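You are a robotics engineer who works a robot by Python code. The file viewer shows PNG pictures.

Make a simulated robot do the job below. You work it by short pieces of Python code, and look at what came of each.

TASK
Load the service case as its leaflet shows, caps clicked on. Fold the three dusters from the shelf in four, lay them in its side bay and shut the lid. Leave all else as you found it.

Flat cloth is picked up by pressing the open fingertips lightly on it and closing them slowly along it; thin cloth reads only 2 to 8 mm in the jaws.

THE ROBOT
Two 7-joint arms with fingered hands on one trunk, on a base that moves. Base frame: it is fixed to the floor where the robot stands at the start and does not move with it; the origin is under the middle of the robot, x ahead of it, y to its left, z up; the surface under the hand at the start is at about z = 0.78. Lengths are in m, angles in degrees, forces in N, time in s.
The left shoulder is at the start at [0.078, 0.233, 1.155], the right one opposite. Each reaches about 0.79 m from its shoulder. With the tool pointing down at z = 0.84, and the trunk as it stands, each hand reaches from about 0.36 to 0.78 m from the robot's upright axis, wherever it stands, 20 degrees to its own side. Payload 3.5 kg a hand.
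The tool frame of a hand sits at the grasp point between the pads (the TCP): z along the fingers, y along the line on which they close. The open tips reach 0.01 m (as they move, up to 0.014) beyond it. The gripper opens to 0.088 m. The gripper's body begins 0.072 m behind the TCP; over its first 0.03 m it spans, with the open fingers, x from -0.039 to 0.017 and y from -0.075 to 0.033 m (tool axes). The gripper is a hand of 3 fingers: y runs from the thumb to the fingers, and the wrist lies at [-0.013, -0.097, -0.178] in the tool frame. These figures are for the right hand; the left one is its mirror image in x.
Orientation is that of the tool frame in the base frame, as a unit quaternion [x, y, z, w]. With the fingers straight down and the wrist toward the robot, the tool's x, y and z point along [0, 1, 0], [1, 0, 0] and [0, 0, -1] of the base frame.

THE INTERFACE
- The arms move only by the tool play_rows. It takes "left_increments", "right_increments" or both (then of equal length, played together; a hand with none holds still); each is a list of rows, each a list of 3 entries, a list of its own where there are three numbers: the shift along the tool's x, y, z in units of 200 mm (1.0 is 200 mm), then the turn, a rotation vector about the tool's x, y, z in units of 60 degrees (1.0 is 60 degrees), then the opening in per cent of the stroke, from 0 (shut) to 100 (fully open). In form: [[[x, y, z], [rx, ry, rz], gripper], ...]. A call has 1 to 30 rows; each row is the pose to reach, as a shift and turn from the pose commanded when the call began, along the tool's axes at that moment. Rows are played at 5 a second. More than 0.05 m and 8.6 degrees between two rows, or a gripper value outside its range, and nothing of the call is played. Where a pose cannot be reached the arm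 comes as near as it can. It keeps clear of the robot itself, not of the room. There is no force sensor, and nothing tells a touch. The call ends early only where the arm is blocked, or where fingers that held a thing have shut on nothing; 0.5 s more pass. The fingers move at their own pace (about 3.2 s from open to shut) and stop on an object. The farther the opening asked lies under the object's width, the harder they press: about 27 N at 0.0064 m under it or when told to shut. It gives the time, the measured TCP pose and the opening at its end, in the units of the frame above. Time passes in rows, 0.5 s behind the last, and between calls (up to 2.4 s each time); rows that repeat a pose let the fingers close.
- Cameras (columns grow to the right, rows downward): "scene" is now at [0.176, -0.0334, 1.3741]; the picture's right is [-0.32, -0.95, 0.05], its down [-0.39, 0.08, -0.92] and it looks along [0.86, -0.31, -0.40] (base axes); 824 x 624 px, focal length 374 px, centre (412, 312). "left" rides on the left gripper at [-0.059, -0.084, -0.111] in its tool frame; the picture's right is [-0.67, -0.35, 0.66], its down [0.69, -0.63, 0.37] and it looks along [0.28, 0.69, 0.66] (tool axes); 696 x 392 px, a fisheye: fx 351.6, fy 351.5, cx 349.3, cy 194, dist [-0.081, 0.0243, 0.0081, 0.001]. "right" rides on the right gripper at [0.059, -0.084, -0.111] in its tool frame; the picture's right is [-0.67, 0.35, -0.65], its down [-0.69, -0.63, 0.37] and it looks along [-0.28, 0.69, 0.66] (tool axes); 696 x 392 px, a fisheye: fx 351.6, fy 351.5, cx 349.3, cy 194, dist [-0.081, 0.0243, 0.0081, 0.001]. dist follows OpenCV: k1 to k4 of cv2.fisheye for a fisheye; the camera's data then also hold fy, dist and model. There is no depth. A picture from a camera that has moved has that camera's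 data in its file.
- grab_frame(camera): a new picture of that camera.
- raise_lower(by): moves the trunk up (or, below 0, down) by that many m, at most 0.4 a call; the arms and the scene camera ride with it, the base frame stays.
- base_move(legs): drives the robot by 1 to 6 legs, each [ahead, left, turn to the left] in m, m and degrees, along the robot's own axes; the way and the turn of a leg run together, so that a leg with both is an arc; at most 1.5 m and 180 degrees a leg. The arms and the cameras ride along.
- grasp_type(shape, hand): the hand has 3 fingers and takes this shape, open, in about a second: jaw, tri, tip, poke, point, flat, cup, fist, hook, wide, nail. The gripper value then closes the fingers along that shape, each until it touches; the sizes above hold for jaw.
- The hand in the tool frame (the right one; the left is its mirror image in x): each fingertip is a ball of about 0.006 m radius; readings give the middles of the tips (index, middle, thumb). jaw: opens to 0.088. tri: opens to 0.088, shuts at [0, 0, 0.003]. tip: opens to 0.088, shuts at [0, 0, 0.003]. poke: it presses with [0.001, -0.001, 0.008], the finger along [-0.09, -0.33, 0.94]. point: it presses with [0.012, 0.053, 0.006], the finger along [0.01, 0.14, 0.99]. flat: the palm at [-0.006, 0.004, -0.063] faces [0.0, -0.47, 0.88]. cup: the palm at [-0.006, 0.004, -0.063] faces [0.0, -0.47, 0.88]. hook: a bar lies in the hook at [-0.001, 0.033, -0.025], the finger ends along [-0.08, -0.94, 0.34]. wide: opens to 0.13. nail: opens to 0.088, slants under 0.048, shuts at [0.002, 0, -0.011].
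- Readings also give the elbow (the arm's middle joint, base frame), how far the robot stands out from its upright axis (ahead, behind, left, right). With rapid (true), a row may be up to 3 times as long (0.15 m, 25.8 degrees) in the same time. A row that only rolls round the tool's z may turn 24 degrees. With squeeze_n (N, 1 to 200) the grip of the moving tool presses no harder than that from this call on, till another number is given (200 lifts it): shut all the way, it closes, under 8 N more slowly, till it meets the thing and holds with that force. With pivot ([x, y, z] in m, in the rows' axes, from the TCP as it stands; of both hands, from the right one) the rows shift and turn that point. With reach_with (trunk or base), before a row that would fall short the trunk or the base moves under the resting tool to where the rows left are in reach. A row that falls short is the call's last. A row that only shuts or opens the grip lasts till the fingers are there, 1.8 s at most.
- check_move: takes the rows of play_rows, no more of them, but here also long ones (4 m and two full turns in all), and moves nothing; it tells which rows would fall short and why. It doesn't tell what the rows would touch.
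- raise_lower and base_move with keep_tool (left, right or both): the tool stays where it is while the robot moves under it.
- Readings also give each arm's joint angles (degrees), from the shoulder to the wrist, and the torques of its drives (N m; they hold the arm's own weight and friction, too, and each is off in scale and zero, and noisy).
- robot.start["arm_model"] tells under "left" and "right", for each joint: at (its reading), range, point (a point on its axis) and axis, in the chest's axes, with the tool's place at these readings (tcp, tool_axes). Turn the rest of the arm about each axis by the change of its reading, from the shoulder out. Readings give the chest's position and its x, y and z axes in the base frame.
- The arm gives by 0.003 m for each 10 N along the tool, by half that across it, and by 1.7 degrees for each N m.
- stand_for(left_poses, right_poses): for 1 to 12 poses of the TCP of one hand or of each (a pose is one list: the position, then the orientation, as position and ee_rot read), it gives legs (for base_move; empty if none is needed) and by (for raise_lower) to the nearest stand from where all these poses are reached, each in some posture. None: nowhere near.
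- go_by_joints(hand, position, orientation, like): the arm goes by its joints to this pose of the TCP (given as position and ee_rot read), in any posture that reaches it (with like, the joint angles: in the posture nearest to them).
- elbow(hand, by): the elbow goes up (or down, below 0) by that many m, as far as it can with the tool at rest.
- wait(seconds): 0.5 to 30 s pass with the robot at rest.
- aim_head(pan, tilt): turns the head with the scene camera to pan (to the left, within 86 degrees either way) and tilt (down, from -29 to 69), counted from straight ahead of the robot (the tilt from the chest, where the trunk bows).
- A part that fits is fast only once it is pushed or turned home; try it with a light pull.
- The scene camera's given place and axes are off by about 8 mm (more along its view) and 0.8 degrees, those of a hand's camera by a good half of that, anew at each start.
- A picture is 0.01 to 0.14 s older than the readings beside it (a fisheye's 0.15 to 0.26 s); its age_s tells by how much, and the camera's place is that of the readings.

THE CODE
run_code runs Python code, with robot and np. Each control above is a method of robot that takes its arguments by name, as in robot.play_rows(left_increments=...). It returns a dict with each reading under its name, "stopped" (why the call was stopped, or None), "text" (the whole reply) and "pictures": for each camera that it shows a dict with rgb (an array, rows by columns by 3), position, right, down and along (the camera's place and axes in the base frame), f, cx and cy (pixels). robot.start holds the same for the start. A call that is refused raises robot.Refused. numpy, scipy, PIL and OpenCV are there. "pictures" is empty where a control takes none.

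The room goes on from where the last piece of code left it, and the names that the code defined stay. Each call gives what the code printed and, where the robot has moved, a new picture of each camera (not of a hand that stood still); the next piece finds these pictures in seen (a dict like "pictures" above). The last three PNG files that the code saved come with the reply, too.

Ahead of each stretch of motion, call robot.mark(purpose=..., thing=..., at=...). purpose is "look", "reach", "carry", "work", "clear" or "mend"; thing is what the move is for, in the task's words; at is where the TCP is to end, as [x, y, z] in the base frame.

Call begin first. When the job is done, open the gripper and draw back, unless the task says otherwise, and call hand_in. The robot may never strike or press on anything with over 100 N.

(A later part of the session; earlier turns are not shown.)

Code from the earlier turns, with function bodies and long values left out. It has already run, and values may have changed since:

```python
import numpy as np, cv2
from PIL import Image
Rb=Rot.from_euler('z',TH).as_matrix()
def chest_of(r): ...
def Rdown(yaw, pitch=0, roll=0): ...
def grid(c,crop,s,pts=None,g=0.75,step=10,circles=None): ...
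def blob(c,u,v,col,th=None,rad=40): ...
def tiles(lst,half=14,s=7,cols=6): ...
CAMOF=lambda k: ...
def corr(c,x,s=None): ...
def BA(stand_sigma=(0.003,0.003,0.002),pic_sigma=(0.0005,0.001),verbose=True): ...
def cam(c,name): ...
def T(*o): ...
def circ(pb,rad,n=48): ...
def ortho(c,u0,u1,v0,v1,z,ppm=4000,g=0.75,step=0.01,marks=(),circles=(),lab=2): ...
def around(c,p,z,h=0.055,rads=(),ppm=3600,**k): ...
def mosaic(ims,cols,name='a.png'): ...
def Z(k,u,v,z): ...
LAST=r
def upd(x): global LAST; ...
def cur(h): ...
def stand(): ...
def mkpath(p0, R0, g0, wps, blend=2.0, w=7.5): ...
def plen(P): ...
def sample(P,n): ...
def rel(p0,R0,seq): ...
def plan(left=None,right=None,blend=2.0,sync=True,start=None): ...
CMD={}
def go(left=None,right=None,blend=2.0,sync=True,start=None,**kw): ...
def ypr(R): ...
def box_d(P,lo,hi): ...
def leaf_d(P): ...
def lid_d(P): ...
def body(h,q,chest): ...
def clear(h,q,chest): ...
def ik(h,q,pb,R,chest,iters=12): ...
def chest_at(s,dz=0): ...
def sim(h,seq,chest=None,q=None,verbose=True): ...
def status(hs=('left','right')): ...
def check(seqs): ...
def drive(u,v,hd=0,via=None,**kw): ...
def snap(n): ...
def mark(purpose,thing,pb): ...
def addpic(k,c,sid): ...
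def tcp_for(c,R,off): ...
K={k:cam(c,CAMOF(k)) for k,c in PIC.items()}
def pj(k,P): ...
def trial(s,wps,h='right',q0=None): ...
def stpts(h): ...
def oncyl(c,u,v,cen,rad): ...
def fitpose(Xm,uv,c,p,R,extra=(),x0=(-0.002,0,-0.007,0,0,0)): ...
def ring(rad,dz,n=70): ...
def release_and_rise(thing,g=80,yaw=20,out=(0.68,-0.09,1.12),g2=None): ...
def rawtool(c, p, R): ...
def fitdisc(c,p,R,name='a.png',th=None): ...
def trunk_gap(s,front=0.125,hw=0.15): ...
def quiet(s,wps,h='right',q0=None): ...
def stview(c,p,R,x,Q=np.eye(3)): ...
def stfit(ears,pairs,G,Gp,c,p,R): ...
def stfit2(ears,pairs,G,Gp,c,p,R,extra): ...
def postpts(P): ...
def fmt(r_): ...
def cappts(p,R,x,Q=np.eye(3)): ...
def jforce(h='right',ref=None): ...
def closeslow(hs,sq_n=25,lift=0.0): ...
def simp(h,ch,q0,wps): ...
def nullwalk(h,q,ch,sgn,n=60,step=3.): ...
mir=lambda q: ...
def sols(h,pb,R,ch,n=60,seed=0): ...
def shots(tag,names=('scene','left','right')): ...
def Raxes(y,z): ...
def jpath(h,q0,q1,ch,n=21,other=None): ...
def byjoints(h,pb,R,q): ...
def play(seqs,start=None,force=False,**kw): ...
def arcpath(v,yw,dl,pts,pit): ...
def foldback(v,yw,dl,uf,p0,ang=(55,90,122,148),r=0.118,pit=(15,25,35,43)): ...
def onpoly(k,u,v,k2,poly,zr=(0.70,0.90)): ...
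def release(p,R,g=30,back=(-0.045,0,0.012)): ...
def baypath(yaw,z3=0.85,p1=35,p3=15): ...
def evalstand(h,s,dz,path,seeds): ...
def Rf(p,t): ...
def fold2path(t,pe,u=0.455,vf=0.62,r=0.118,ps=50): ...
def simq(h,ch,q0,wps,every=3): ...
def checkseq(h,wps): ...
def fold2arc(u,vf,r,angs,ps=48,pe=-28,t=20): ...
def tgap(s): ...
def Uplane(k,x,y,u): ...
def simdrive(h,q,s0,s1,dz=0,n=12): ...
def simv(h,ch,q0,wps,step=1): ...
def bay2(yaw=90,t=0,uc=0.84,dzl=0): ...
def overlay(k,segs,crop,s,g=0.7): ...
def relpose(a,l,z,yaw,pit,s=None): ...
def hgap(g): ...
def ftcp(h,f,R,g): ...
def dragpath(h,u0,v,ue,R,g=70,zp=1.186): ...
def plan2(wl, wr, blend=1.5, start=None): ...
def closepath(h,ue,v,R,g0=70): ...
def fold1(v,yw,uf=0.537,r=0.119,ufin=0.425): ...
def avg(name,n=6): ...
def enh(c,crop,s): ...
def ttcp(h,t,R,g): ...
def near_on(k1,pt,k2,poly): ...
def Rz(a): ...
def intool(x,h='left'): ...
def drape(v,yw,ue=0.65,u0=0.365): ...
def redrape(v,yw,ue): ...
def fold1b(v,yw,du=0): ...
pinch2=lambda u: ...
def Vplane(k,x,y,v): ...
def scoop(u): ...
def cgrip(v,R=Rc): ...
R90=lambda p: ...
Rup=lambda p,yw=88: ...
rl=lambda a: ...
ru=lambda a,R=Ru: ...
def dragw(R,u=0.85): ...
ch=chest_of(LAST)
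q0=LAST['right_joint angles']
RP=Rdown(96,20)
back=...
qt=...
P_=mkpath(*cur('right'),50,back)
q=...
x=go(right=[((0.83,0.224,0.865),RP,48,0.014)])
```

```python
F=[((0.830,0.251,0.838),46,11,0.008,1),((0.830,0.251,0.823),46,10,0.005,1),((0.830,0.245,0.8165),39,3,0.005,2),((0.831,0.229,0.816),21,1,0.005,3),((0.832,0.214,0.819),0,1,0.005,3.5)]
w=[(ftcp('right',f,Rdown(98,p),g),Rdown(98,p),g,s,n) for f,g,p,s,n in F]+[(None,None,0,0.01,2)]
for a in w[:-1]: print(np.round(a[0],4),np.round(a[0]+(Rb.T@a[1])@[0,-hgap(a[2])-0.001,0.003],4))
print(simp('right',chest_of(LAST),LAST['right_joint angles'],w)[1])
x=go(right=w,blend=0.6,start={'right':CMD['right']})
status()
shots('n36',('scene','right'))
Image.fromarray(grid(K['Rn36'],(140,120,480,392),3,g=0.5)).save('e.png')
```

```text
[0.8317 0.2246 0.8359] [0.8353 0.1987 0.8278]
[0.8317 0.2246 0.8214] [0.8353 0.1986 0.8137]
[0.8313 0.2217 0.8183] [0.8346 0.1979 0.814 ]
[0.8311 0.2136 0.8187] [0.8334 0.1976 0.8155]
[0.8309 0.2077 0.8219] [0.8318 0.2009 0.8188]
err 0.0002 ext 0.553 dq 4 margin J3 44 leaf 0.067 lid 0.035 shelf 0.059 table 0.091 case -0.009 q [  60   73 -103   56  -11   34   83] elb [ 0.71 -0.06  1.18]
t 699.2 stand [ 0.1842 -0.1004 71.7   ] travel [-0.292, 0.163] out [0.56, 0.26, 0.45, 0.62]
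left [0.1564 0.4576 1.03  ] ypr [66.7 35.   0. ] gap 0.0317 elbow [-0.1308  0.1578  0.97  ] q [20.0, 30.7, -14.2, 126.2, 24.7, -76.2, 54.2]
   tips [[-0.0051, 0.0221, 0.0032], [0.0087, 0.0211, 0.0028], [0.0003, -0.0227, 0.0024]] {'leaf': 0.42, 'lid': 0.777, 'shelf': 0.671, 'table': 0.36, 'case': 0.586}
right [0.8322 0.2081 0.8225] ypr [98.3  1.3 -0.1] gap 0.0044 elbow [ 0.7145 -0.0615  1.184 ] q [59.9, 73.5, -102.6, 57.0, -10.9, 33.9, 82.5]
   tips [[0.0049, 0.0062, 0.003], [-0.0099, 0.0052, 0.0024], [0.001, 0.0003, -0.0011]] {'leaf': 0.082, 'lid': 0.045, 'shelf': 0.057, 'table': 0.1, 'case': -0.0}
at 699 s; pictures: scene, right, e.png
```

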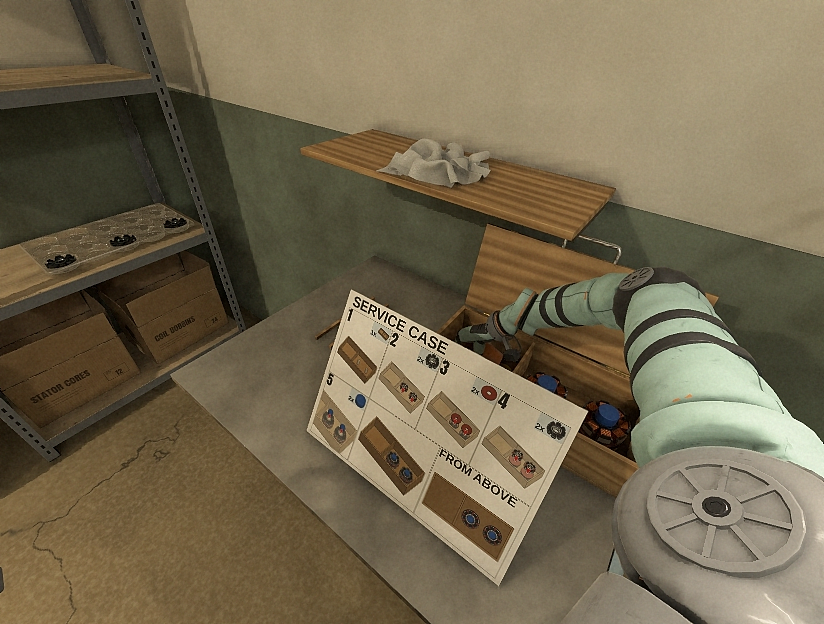

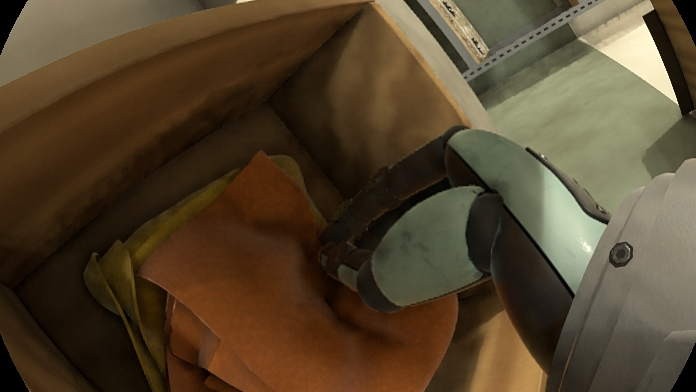

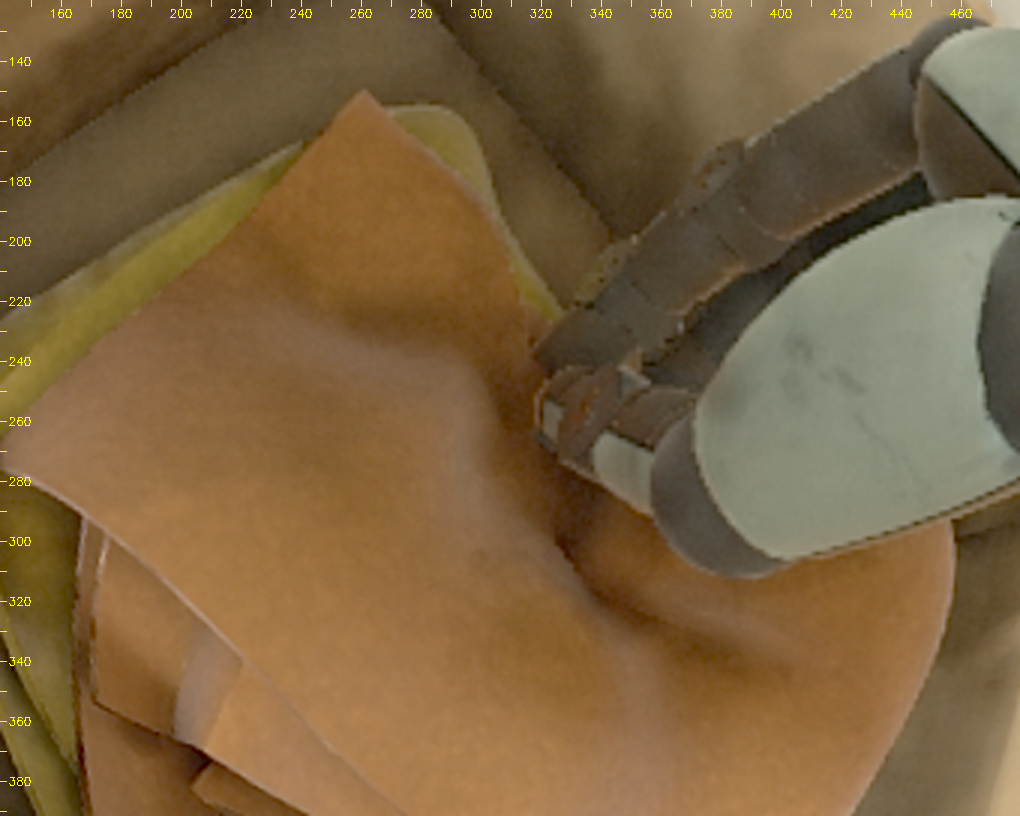

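```python
x=go(right=[((0.832,0.212,0.865),Rdown(96,12),0,0.008)],start={'right':CMD['right']})
status()
shots('n37',('scene','right'))
Image.fromarray(grid(K['Rn37'],(60,120,440,392),3,g=0.5)).save('e.png')
```

```text
t 701.3 stand [ 0.1842 -0.1004 71.7   ] travel [-0.292, 0.163] out [0.56, 0.26, 0.45, 0.63]
left [0.1565 0.4576 1.03  ] ypr [66.7 35.   0. ] gap 0.0317 elbow [-0.1308  0.1578  0.97  ] q [20.1, 30.7, -14.2, 126.2, 24.7, -76.1, 54.2]
   tips [[-0.0051, 0.0221, 0.0032], [0.0087, 0.0211, 0.0028], [0.0003, -0.0227, 0.0024]] {'leaf': 0.42, 'lid': 0.777, 'shelf': 0.671, 'table': 0.36, 'case': 0.586}
right [0.8331 0.2114 0.8658] ypr [96.2 12.1 -0.6] gap 0.0026 elbow [ 0.7235 -0.1049  1.197 ] q [52.4, 81.6, -89.1, 66.6, -1.5, 30.3, 72.6]
   tips [[0.0042, 0.0062, 0.003], [-0.0081, 0.0053, 0.002], [0.0018, -0.0012, -0.0001]] {'leaf': 0.097, 'lid': 0.051, 'shelf': 0.06, 'table': 0.136, 'case': 0.036}
at 702 s; pictures: scene, right, e.png
```

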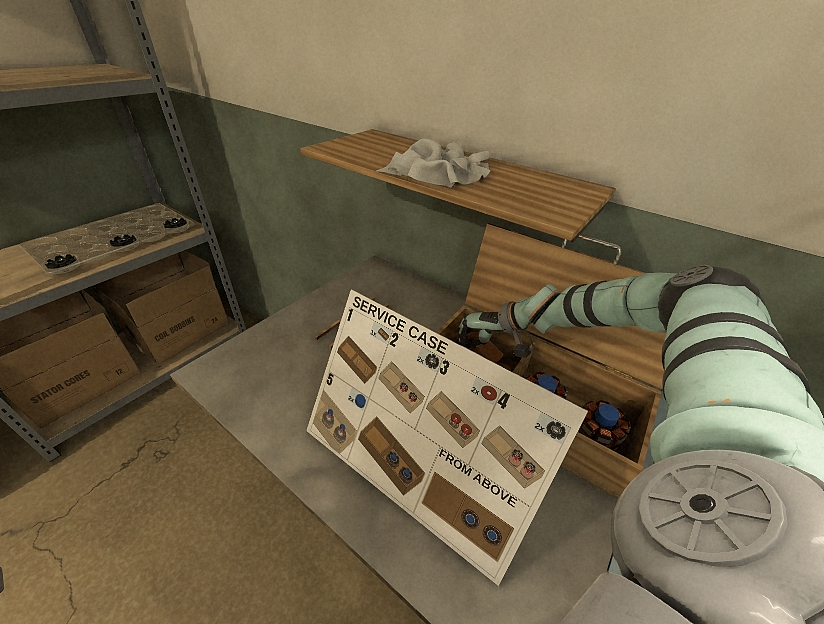

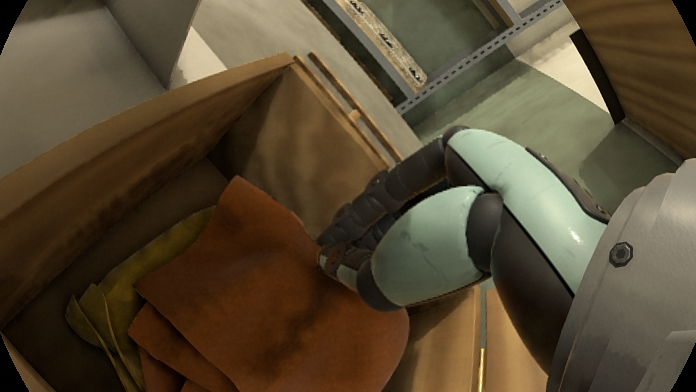

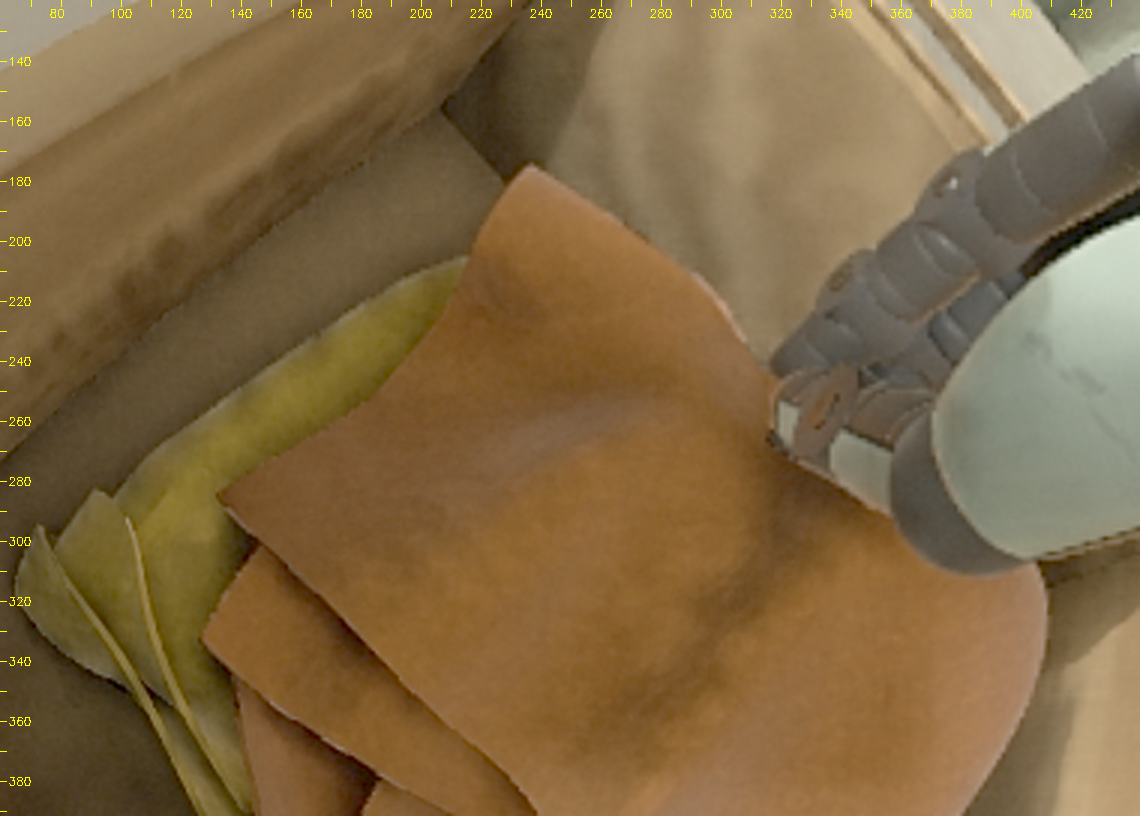

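```python
acc=np.mean([robot.grab_frame(camera='scene')['pictures']['scene']['rgb'].astype(float) for i in range(6)],0).astype(np.uint8)
c=dict(K['Cn37']);c['rgb']=acc
Image.fromarray(grid(c,(435,300,535,380),10,g=0.45)).save('d.png')
acc=np.mean([robot.grab_frame(camera='right')['pictures']['right']['rgb'].astype(float) for i in range(6)],0).astype(np.uint8)
c=dict(K['Rn37']);c['rgb']=acc
Image.fromarray(grid(c,(260,190,400,320),8,g=0.45)).save('e.png')
for px in [(236,175),(132,285),(127,332)]: print(px,[np.round(Z('Rn37',*px,z),3) for z in (0.805,0.82,0.835,0.85)])
```

```text
(236, 175) [array([0.773, 0.266, 0.805]), array([0.774, 0.25 , 0.82 ]), array([0.776, 0.234, 0.835]), array([0.777, 0.217, 0.85 ])]
(132, 285) [array([0.779, 0.161, 0.805]), array([0.779, 0.155, 0.82 ]), array([0.78 , 0.149, 0.835]), array([0.78 , 0.143, 0.85 ])]
(127, 332) [array([0.791, 0.142, 0.805]), array([0.79 , 0.138, 0.82 ]), array([0.79 , 0.134, 0.835]), array([0.789, 0.129, 0.85 ])]
at 702 s; pictures: d.png, e.png
```

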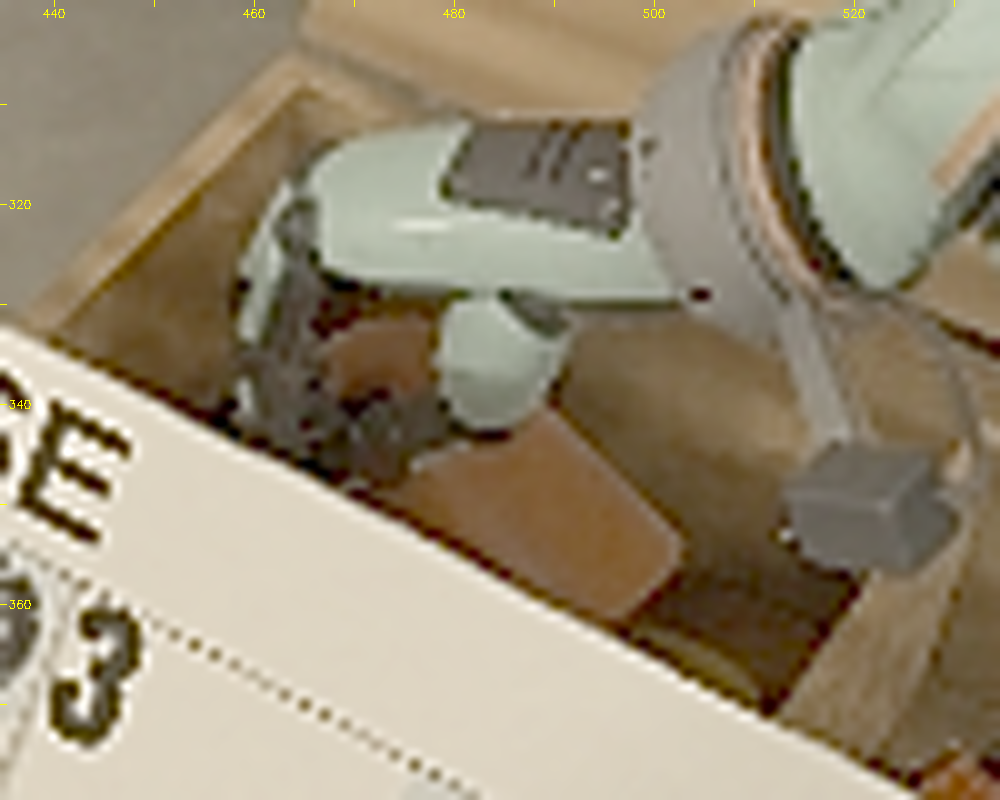

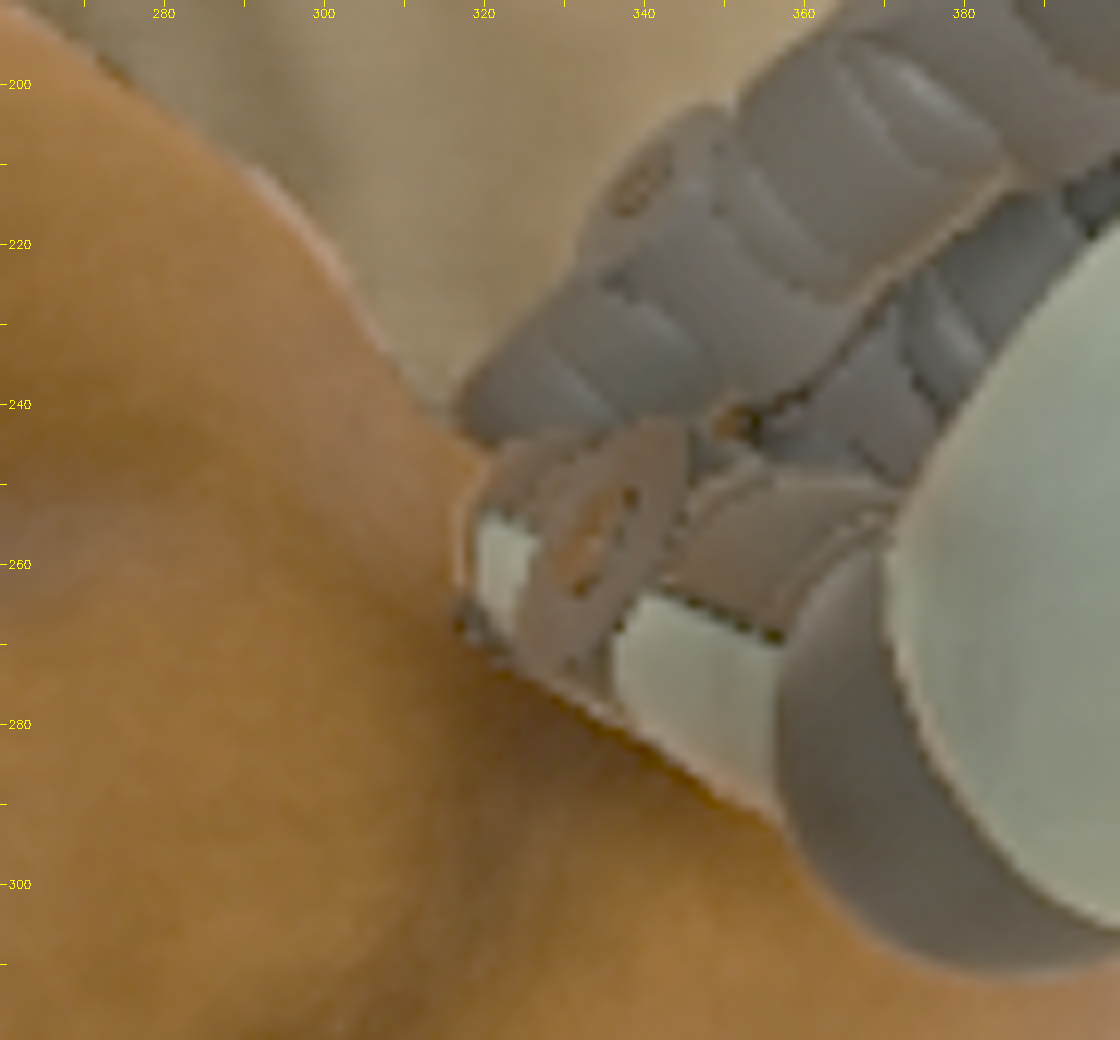

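```python
x=go(right=[((0.834,0.200,0.892),Rdown(94,22),0,0.007)],start={'right':CMD['right']})
status()
shots('n38',('scene','right'))
Image.fromarray(grid(K['Rn38'],(60,120,440,392),3,g=0.5)).save('e.png')
Image.fromarray(grid(K['Cn38'],(435,290,535,380),9,g=0.45)).save('d.png')
```

```text
t 703.4 stand [ 0.1842 -0.1004 71.7   ] travel [-0.292, 0.163] out [0.56, 0.26, 0.45, 0.65]
left [0.1564 0.4576 1.03  ] ypr [66.7 35.   0. ] gap 0.0317 elbow [-0.1308  0.1578  0.97  ] q [20.1, 30.8, -14.2, 126.1, 24.7, -76.1, 54.2]
   tips [[-0.0051, 0.0221, 0.0032], [0.0087, 0.0211, 0.0028], [0.0003, -0.0227, 0.0024]] {'leaf': 0.42, 'lid': 0.777, 'shelf': 0.671, 'table': 0.36, 'case': 0.586}
right [0.8348 0.1997 0.8935] ypr [94.3 22.  -0.5] gap 0.0015 elbow [ 0.7242 -0.146   1.197 ] q [38.3, 86.4, -72.7, 72.7, 12.4, 31.1, 56.6]
   tips [[0.0057, 0.005, 0.003], [-0.0089, 0.0029, 0.0013], [0.0015, -0.0008, -0.0007]] {'leaf': 0.101, 'lid': 0.052, 'shelf': 0.081, 'table': 0.155, 'case': 0.055}
at 704 s; pictures: scene, right, e.png, d.png
```

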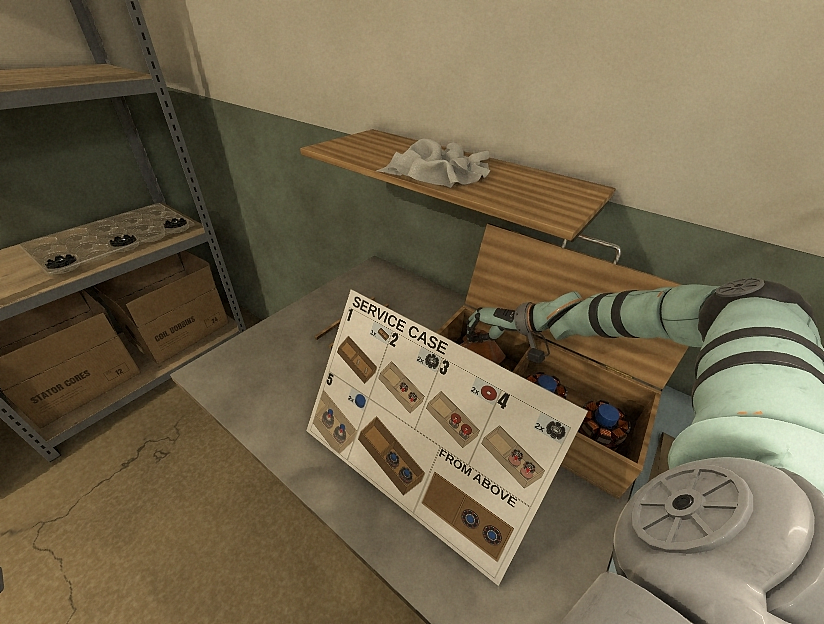

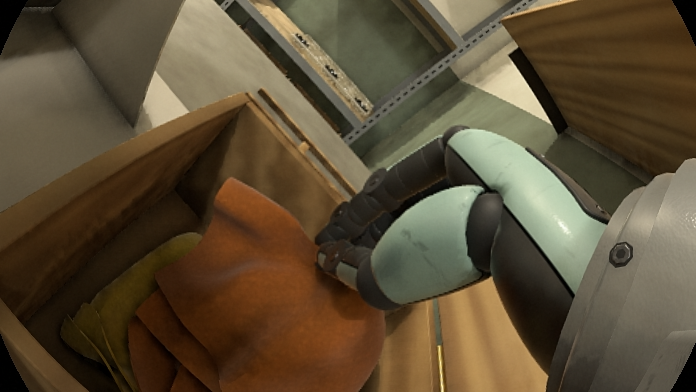

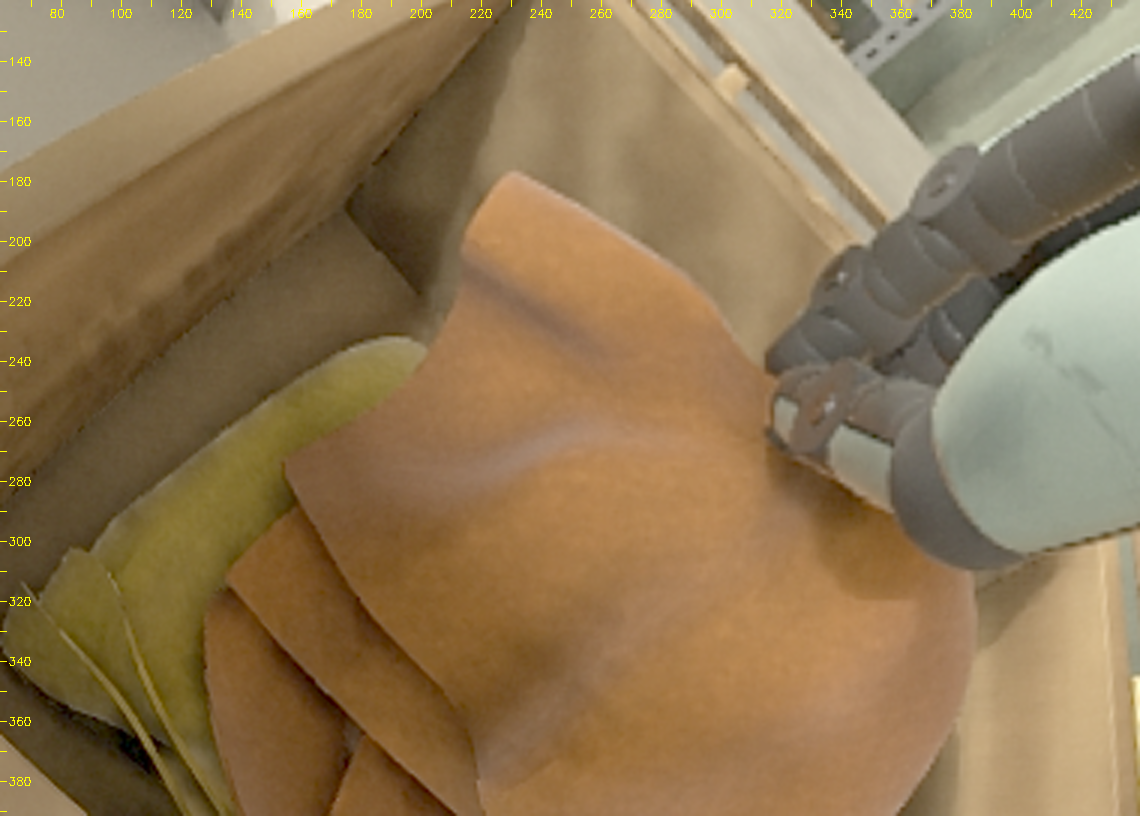

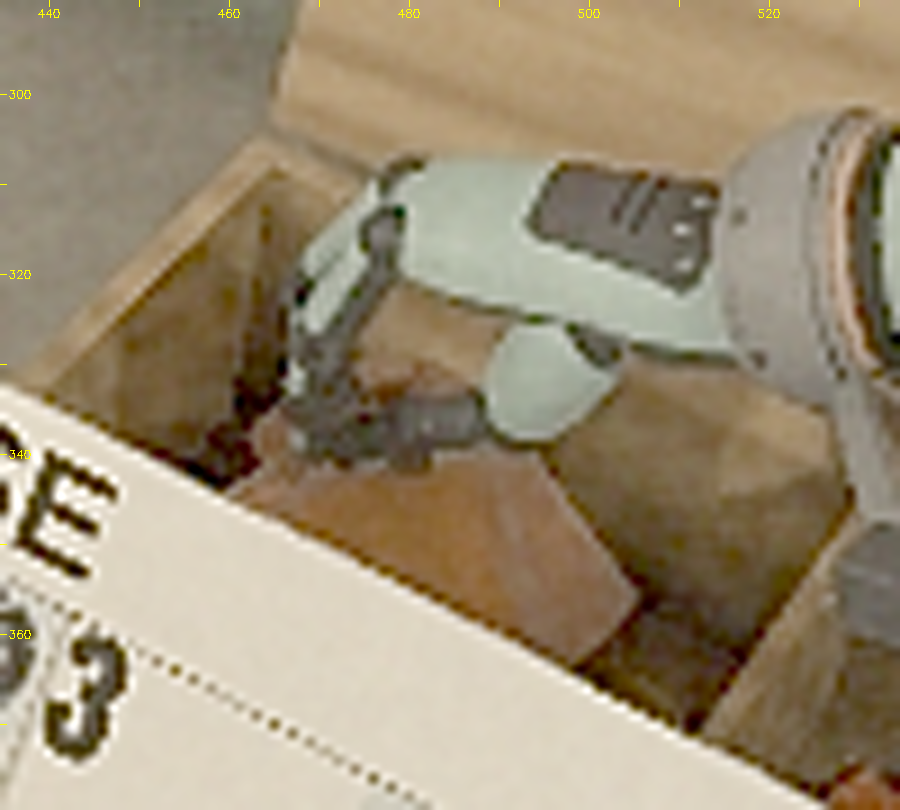

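```python
w=[((0.835,0.168,0.884),Rdown(94,16),0,0.008),((0.835,0.158,0.858),Rdown(94,10),0,0.007),((0.835,0.172,0.838),Rdown(94,6),0,0.006),((0.835,0.182,0.830),Rdown(94,5),0,0.006),((0.835,0.182,0.831),Rdown(94,5),22,0.006,3),((0.833,0.178,0.87),Rdown(92,10),30,0.010),((0.828,0.185,0.925),Rdown(90,16),36,0.014)]
print(simp('right',chest_of(LAST),LAST['right_joint angles'],w)[1])
x=go(right=w,blend=0.8,start={'right':CMD['right']})
status()
shots('n39',('scene','right'))
Image.fromarray(grid(K['Rn39'],(40,120,420,392),3,g=0.5)).save('e.png')
Image.fromarray(grid(K['Cn39'],(435,290,535,380),9,g=0.45)).save('d.png')
Image.fromarray(ortho(K['Rn39'],0.74,0.94,0.08,0.29,0.815,ppm=4000,g=0.5)).save('f.png')
```

```text
err 0.0002 ext 0.527 dq 2 margin J3 52 leaf 0.089 lid 0.046 shelf 0.041 table 0.103 case 0.003 q [ 48  94 -82  83   6  21  74] elb [ 0.72 -0.16  1.24]
t 710.1 stand [ 0.1842 -0.1004 71.7   ] travel [-0.292, 0.163] out [0.56, 0.26, 0.45, 0.63]
left [0.1565 0.4575 1.0301] ypr [66.7 35.   0. ] gap 0.0317 elbow [-0.1308  0.1578  0.97  ] q [20.1, 30.7, -14.2, 126.1, 24.7, -76.1, 54.2]
   tips [[-0.0051, 0.0221, 0.0032], [0.0087, 0.0211, 0.0028], [0.0003, -0.0227, 0.0024]] {'leaf': 0.42, 'lid': 0.777, 'shelf': 0.671, 'table': 0.36, 'case': 0.586}
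right [0.8281 0.1844 0.9258] ypr [90.3 16.2 -0.3] gap 0.0321 elbow [ 0.7235 -0.1601  1.242 ] q [46.6, 95.0, -80.3, 84.1, 6.7, 21.1, 73.2]
   tips [[0.0048, 0.0209, 0.003], [-0.0098, 0.0216, 0.0033], [-0.0007, -0.0228, 0.0018]] {'leaf': 0.097, 'lid': 0.083, 'shelf': 0.041, 'table': 0.193, 'case': 0.093}
at 710 s; pictures: scene, right, e.png, d.png, f.png
```

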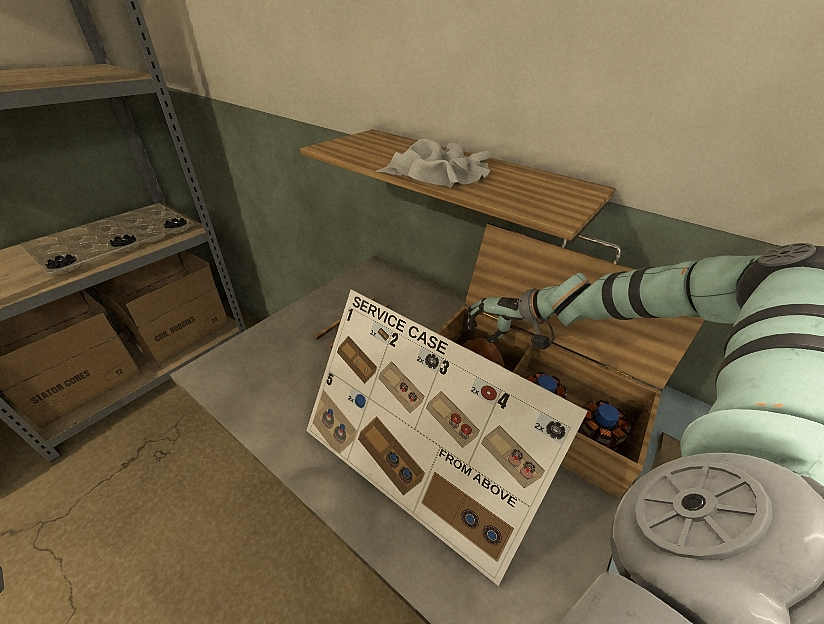

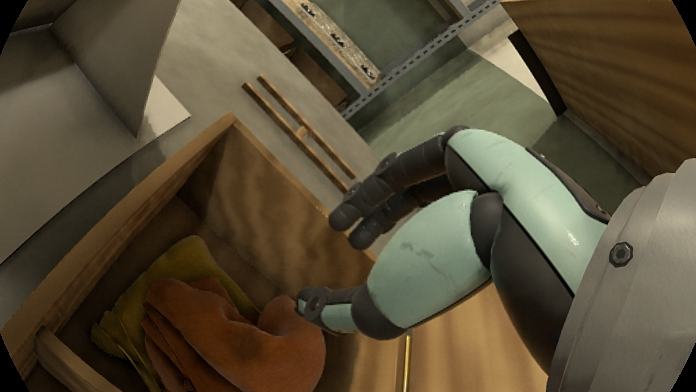

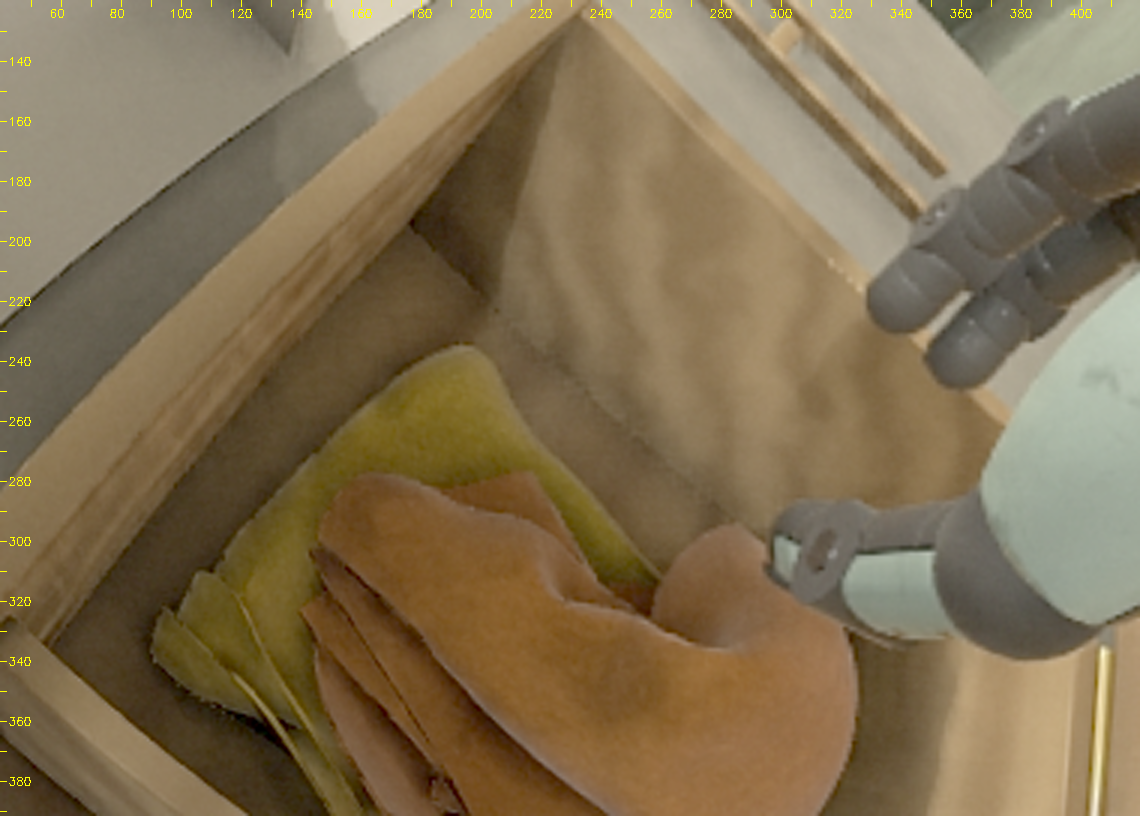

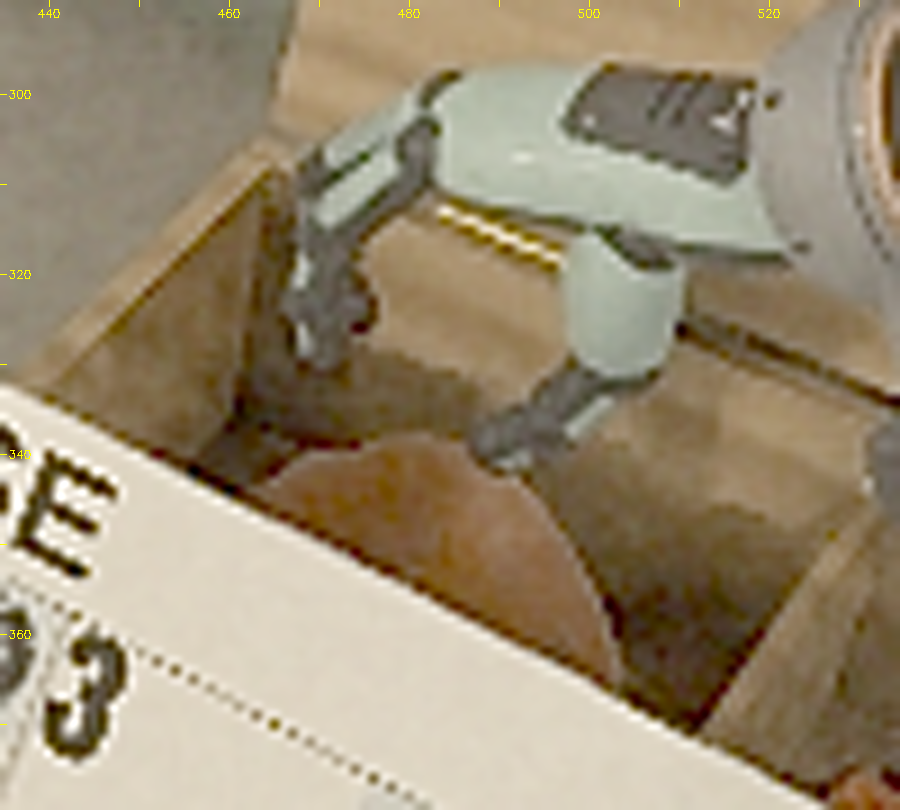

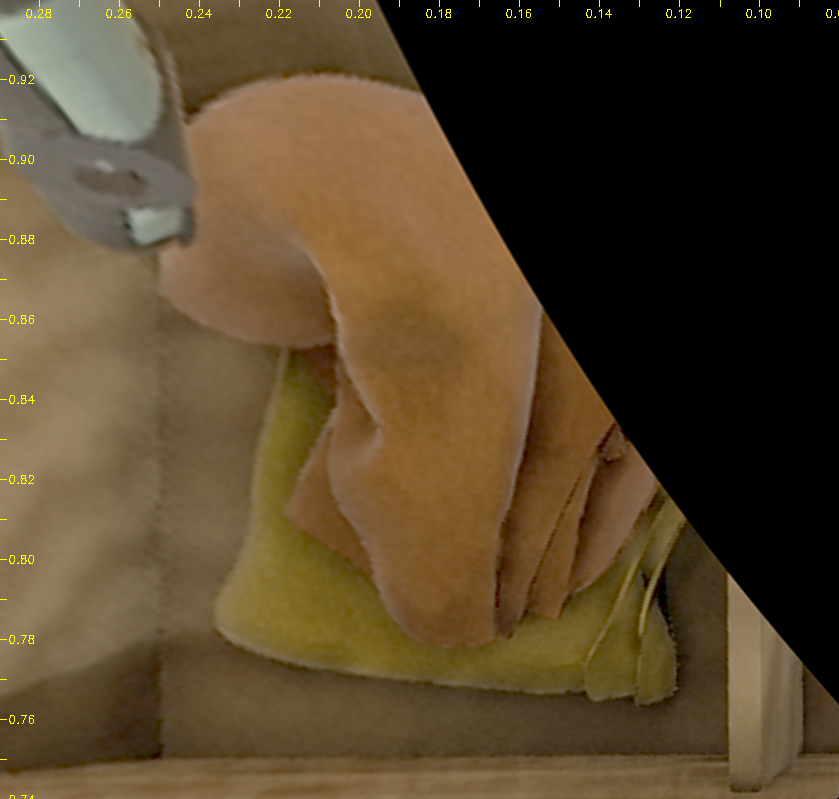

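```python
import inspect
print(status())
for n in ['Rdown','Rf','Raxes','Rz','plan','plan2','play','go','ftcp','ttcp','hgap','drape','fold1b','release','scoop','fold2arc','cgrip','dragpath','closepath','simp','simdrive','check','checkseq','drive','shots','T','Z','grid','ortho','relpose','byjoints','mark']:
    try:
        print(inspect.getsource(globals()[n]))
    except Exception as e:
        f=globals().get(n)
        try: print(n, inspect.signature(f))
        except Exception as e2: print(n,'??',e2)
shots('p0')
Image.fromarray(K['Cp0']['rgb']).save('a.png')
Image.fromarray(K['Rp0']['rgb']).resize((1392,784)).save('b.png')
```

```text
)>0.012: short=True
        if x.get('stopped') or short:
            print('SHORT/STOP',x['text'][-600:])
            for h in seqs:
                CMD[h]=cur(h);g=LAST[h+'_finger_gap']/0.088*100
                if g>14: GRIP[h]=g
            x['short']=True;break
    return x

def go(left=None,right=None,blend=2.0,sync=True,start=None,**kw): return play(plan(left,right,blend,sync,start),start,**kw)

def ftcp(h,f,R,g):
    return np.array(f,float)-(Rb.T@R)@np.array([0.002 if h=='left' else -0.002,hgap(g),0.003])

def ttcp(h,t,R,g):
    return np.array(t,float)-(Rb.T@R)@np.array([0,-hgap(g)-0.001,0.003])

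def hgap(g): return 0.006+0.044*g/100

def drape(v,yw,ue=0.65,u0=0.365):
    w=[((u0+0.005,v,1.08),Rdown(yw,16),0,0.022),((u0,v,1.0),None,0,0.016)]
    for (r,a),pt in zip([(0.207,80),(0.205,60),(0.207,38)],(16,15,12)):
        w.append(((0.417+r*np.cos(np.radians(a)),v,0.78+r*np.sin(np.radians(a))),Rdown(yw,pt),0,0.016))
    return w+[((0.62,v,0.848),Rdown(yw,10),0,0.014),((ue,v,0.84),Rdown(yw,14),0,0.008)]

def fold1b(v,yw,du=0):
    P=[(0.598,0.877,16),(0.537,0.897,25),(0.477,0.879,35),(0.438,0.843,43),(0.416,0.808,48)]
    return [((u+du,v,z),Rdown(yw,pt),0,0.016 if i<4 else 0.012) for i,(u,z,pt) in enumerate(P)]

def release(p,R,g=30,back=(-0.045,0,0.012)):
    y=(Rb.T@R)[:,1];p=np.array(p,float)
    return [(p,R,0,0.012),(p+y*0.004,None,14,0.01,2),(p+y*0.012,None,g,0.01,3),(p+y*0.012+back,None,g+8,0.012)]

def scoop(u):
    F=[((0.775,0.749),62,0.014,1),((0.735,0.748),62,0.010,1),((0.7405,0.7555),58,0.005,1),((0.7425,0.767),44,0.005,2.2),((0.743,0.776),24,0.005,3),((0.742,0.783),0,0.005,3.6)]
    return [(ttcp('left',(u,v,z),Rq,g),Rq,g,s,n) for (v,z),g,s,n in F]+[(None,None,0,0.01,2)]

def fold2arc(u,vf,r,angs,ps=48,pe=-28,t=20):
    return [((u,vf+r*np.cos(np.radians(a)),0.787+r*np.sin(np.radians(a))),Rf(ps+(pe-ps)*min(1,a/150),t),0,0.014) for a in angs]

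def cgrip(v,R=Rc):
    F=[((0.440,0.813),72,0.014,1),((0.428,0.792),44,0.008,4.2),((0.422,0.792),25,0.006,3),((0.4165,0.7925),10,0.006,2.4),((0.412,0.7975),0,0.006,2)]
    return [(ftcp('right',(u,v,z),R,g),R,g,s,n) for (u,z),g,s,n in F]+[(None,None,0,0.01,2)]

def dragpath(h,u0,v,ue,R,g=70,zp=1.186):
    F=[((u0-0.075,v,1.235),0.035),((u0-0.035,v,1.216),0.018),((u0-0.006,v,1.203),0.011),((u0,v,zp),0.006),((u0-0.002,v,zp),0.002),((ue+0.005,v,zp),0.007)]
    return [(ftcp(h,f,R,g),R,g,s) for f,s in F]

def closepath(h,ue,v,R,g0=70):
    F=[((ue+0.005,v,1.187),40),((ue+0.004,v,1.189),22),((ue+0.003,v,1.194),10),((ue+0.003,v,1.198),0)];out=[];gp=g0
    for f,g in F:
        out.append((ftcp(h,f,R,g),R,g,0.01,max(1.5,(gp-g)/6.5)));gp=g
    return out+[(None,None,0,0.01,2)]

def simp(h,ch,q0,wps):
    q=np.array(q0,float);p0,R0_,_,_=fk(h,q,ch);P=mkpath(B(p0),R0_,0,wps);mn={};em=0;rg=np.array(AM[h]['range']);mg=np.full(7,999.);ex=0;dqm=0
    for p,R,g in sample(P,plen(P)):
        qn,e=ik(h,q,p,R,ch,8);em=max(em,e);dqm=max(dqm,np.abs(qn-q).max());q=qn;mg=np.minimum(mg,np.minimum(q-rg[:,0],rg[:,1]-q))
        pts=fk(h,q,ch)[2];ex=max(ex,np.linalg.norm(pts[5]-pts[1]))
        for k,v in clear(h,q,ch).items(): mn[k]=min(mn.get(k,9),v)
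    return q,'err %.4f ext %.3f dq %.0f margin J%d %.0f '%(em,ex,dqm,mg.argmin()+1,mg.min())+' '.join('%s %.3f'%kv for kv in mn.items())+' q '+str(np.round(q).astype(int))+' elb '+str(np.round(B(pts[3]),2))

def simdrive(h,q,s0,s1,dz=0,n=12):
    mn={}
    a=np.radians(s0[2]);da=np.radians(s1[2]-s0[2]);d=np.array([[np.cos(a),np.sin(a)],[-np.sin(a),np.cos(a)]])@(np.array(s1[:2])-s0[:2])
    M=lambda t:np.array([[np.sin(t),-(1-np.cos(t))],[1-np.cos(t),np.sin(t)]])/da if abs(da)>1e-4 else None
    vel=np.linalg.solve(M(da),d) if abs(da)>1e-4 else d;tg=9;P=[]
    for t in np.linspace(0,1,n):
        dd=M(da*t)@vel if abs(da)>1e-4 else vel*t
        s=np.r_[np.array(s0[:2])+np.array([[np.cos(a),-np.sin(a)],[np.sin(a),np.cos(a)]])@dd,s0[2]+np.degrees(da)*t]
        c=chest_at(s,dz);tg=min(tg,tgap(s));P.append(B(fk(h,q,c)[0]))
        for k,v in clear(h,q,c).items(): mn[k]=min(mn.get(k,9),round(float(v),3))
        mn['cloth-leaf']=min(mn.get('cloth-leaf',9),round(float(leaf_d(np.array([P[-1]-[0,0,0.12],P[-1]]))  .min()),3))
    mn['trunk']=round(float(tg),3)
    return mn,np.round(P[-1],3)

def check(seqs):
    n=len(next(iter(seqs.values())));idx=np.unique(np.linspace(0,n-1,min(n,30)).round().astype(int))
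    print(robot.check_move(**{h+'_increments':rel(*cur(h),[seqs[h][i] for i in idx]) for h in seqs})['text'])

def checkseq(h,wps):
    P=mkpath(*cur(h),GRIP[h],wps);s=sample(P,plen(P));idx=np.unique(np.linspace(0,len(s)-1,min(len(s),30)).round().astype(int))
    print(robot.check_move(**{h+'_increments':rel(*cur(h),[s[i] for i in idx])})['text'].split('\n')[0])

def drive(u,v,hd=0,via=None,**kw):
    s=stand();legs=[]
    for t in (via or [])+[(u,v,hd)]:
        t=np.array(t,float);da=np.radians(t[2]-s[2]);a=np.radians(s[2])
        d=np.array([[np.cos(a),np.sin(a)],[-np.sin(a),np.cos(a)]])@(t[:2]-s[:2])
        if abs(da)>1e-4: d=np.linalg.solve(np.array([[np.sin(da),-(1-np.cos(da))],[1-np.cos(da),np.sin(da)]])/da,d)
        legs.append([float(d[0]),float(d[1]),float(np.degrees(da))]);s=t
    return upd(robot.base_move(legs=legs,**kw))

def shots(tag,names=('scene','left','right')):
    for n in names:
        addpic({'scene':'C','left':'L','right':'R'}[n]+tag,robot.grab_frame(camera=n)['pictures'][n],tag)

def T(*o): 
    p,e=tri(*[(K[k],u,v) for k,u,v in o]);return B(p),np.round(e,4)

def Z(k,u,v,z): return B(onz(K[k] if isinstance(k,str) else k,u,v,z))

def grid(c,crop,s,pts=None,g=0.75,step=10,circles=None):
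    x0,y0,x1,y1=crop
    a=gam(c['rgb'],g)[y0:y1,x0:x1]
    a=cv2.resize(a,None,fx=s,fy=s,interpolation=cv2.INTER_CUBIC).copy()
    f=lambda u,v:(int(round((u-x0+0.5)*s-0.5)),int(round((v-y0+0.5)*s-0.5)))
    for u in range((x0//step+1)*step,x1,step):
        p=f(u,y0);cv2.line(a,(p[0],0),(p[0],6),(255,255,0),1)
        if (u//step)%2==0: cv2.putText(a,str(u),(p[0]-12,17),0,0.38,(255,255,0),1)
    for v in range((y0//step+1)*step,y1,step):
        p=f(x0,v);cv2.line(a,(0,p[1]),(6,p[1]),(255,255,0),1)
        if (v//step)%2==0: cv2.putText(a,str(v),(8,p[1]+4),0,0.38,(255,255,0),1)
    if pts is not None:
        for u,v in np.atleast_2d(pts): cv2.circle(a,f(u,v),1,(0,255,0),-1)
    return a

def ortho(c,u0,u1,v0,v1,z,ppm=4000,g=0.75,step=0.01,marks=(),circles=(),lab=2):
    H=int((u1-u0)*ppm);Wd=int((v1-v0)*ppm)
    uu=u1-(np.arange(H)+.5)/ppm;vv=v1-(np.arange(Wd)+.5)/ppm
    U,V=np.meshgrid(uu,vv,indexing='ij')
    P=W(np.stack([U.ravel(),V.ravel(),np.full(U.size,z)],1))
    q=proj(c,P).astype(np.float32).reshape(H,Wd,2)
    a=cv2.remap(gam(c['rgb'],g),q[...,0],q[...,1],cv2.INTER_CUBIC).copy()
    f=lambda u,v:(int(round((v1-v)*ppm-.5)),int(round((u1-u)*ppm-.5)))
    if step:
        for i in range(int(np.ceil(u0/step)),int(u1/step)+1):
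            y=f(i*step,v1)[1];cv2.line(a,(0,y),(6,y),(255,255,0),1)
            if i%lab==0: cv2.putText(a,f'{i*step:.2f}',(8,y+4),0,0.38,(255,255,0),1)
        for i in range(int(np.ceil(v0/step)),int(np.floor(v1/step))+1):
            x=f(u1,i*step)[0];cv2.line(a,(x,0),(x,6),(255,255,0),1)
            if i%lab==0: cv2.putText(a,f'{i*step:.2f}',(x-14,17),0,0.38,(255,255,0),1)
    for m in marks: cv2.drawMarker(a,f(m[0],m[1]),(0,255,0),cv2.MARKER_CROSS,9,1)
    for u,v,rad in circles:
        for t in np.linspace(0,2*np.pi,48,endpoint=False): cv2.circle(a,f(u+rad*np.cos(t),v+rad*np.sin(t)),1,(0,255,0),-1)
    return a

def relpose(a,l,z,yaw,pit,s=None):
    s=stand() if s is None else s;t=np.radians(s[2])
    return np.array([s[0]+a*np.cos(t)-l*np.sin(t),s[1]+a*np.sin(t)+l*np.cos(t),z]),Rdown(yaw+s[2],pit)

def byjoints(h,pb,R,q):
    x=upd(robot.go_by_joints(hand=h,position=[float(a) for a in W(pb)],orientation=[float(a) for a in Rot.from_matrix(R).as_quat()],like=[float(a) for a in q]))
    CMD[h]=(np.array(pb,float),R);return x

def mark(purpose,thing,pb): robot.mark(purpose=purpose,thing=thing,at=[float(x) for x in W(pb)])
at 710 s; pictures: a.png, b.png
```

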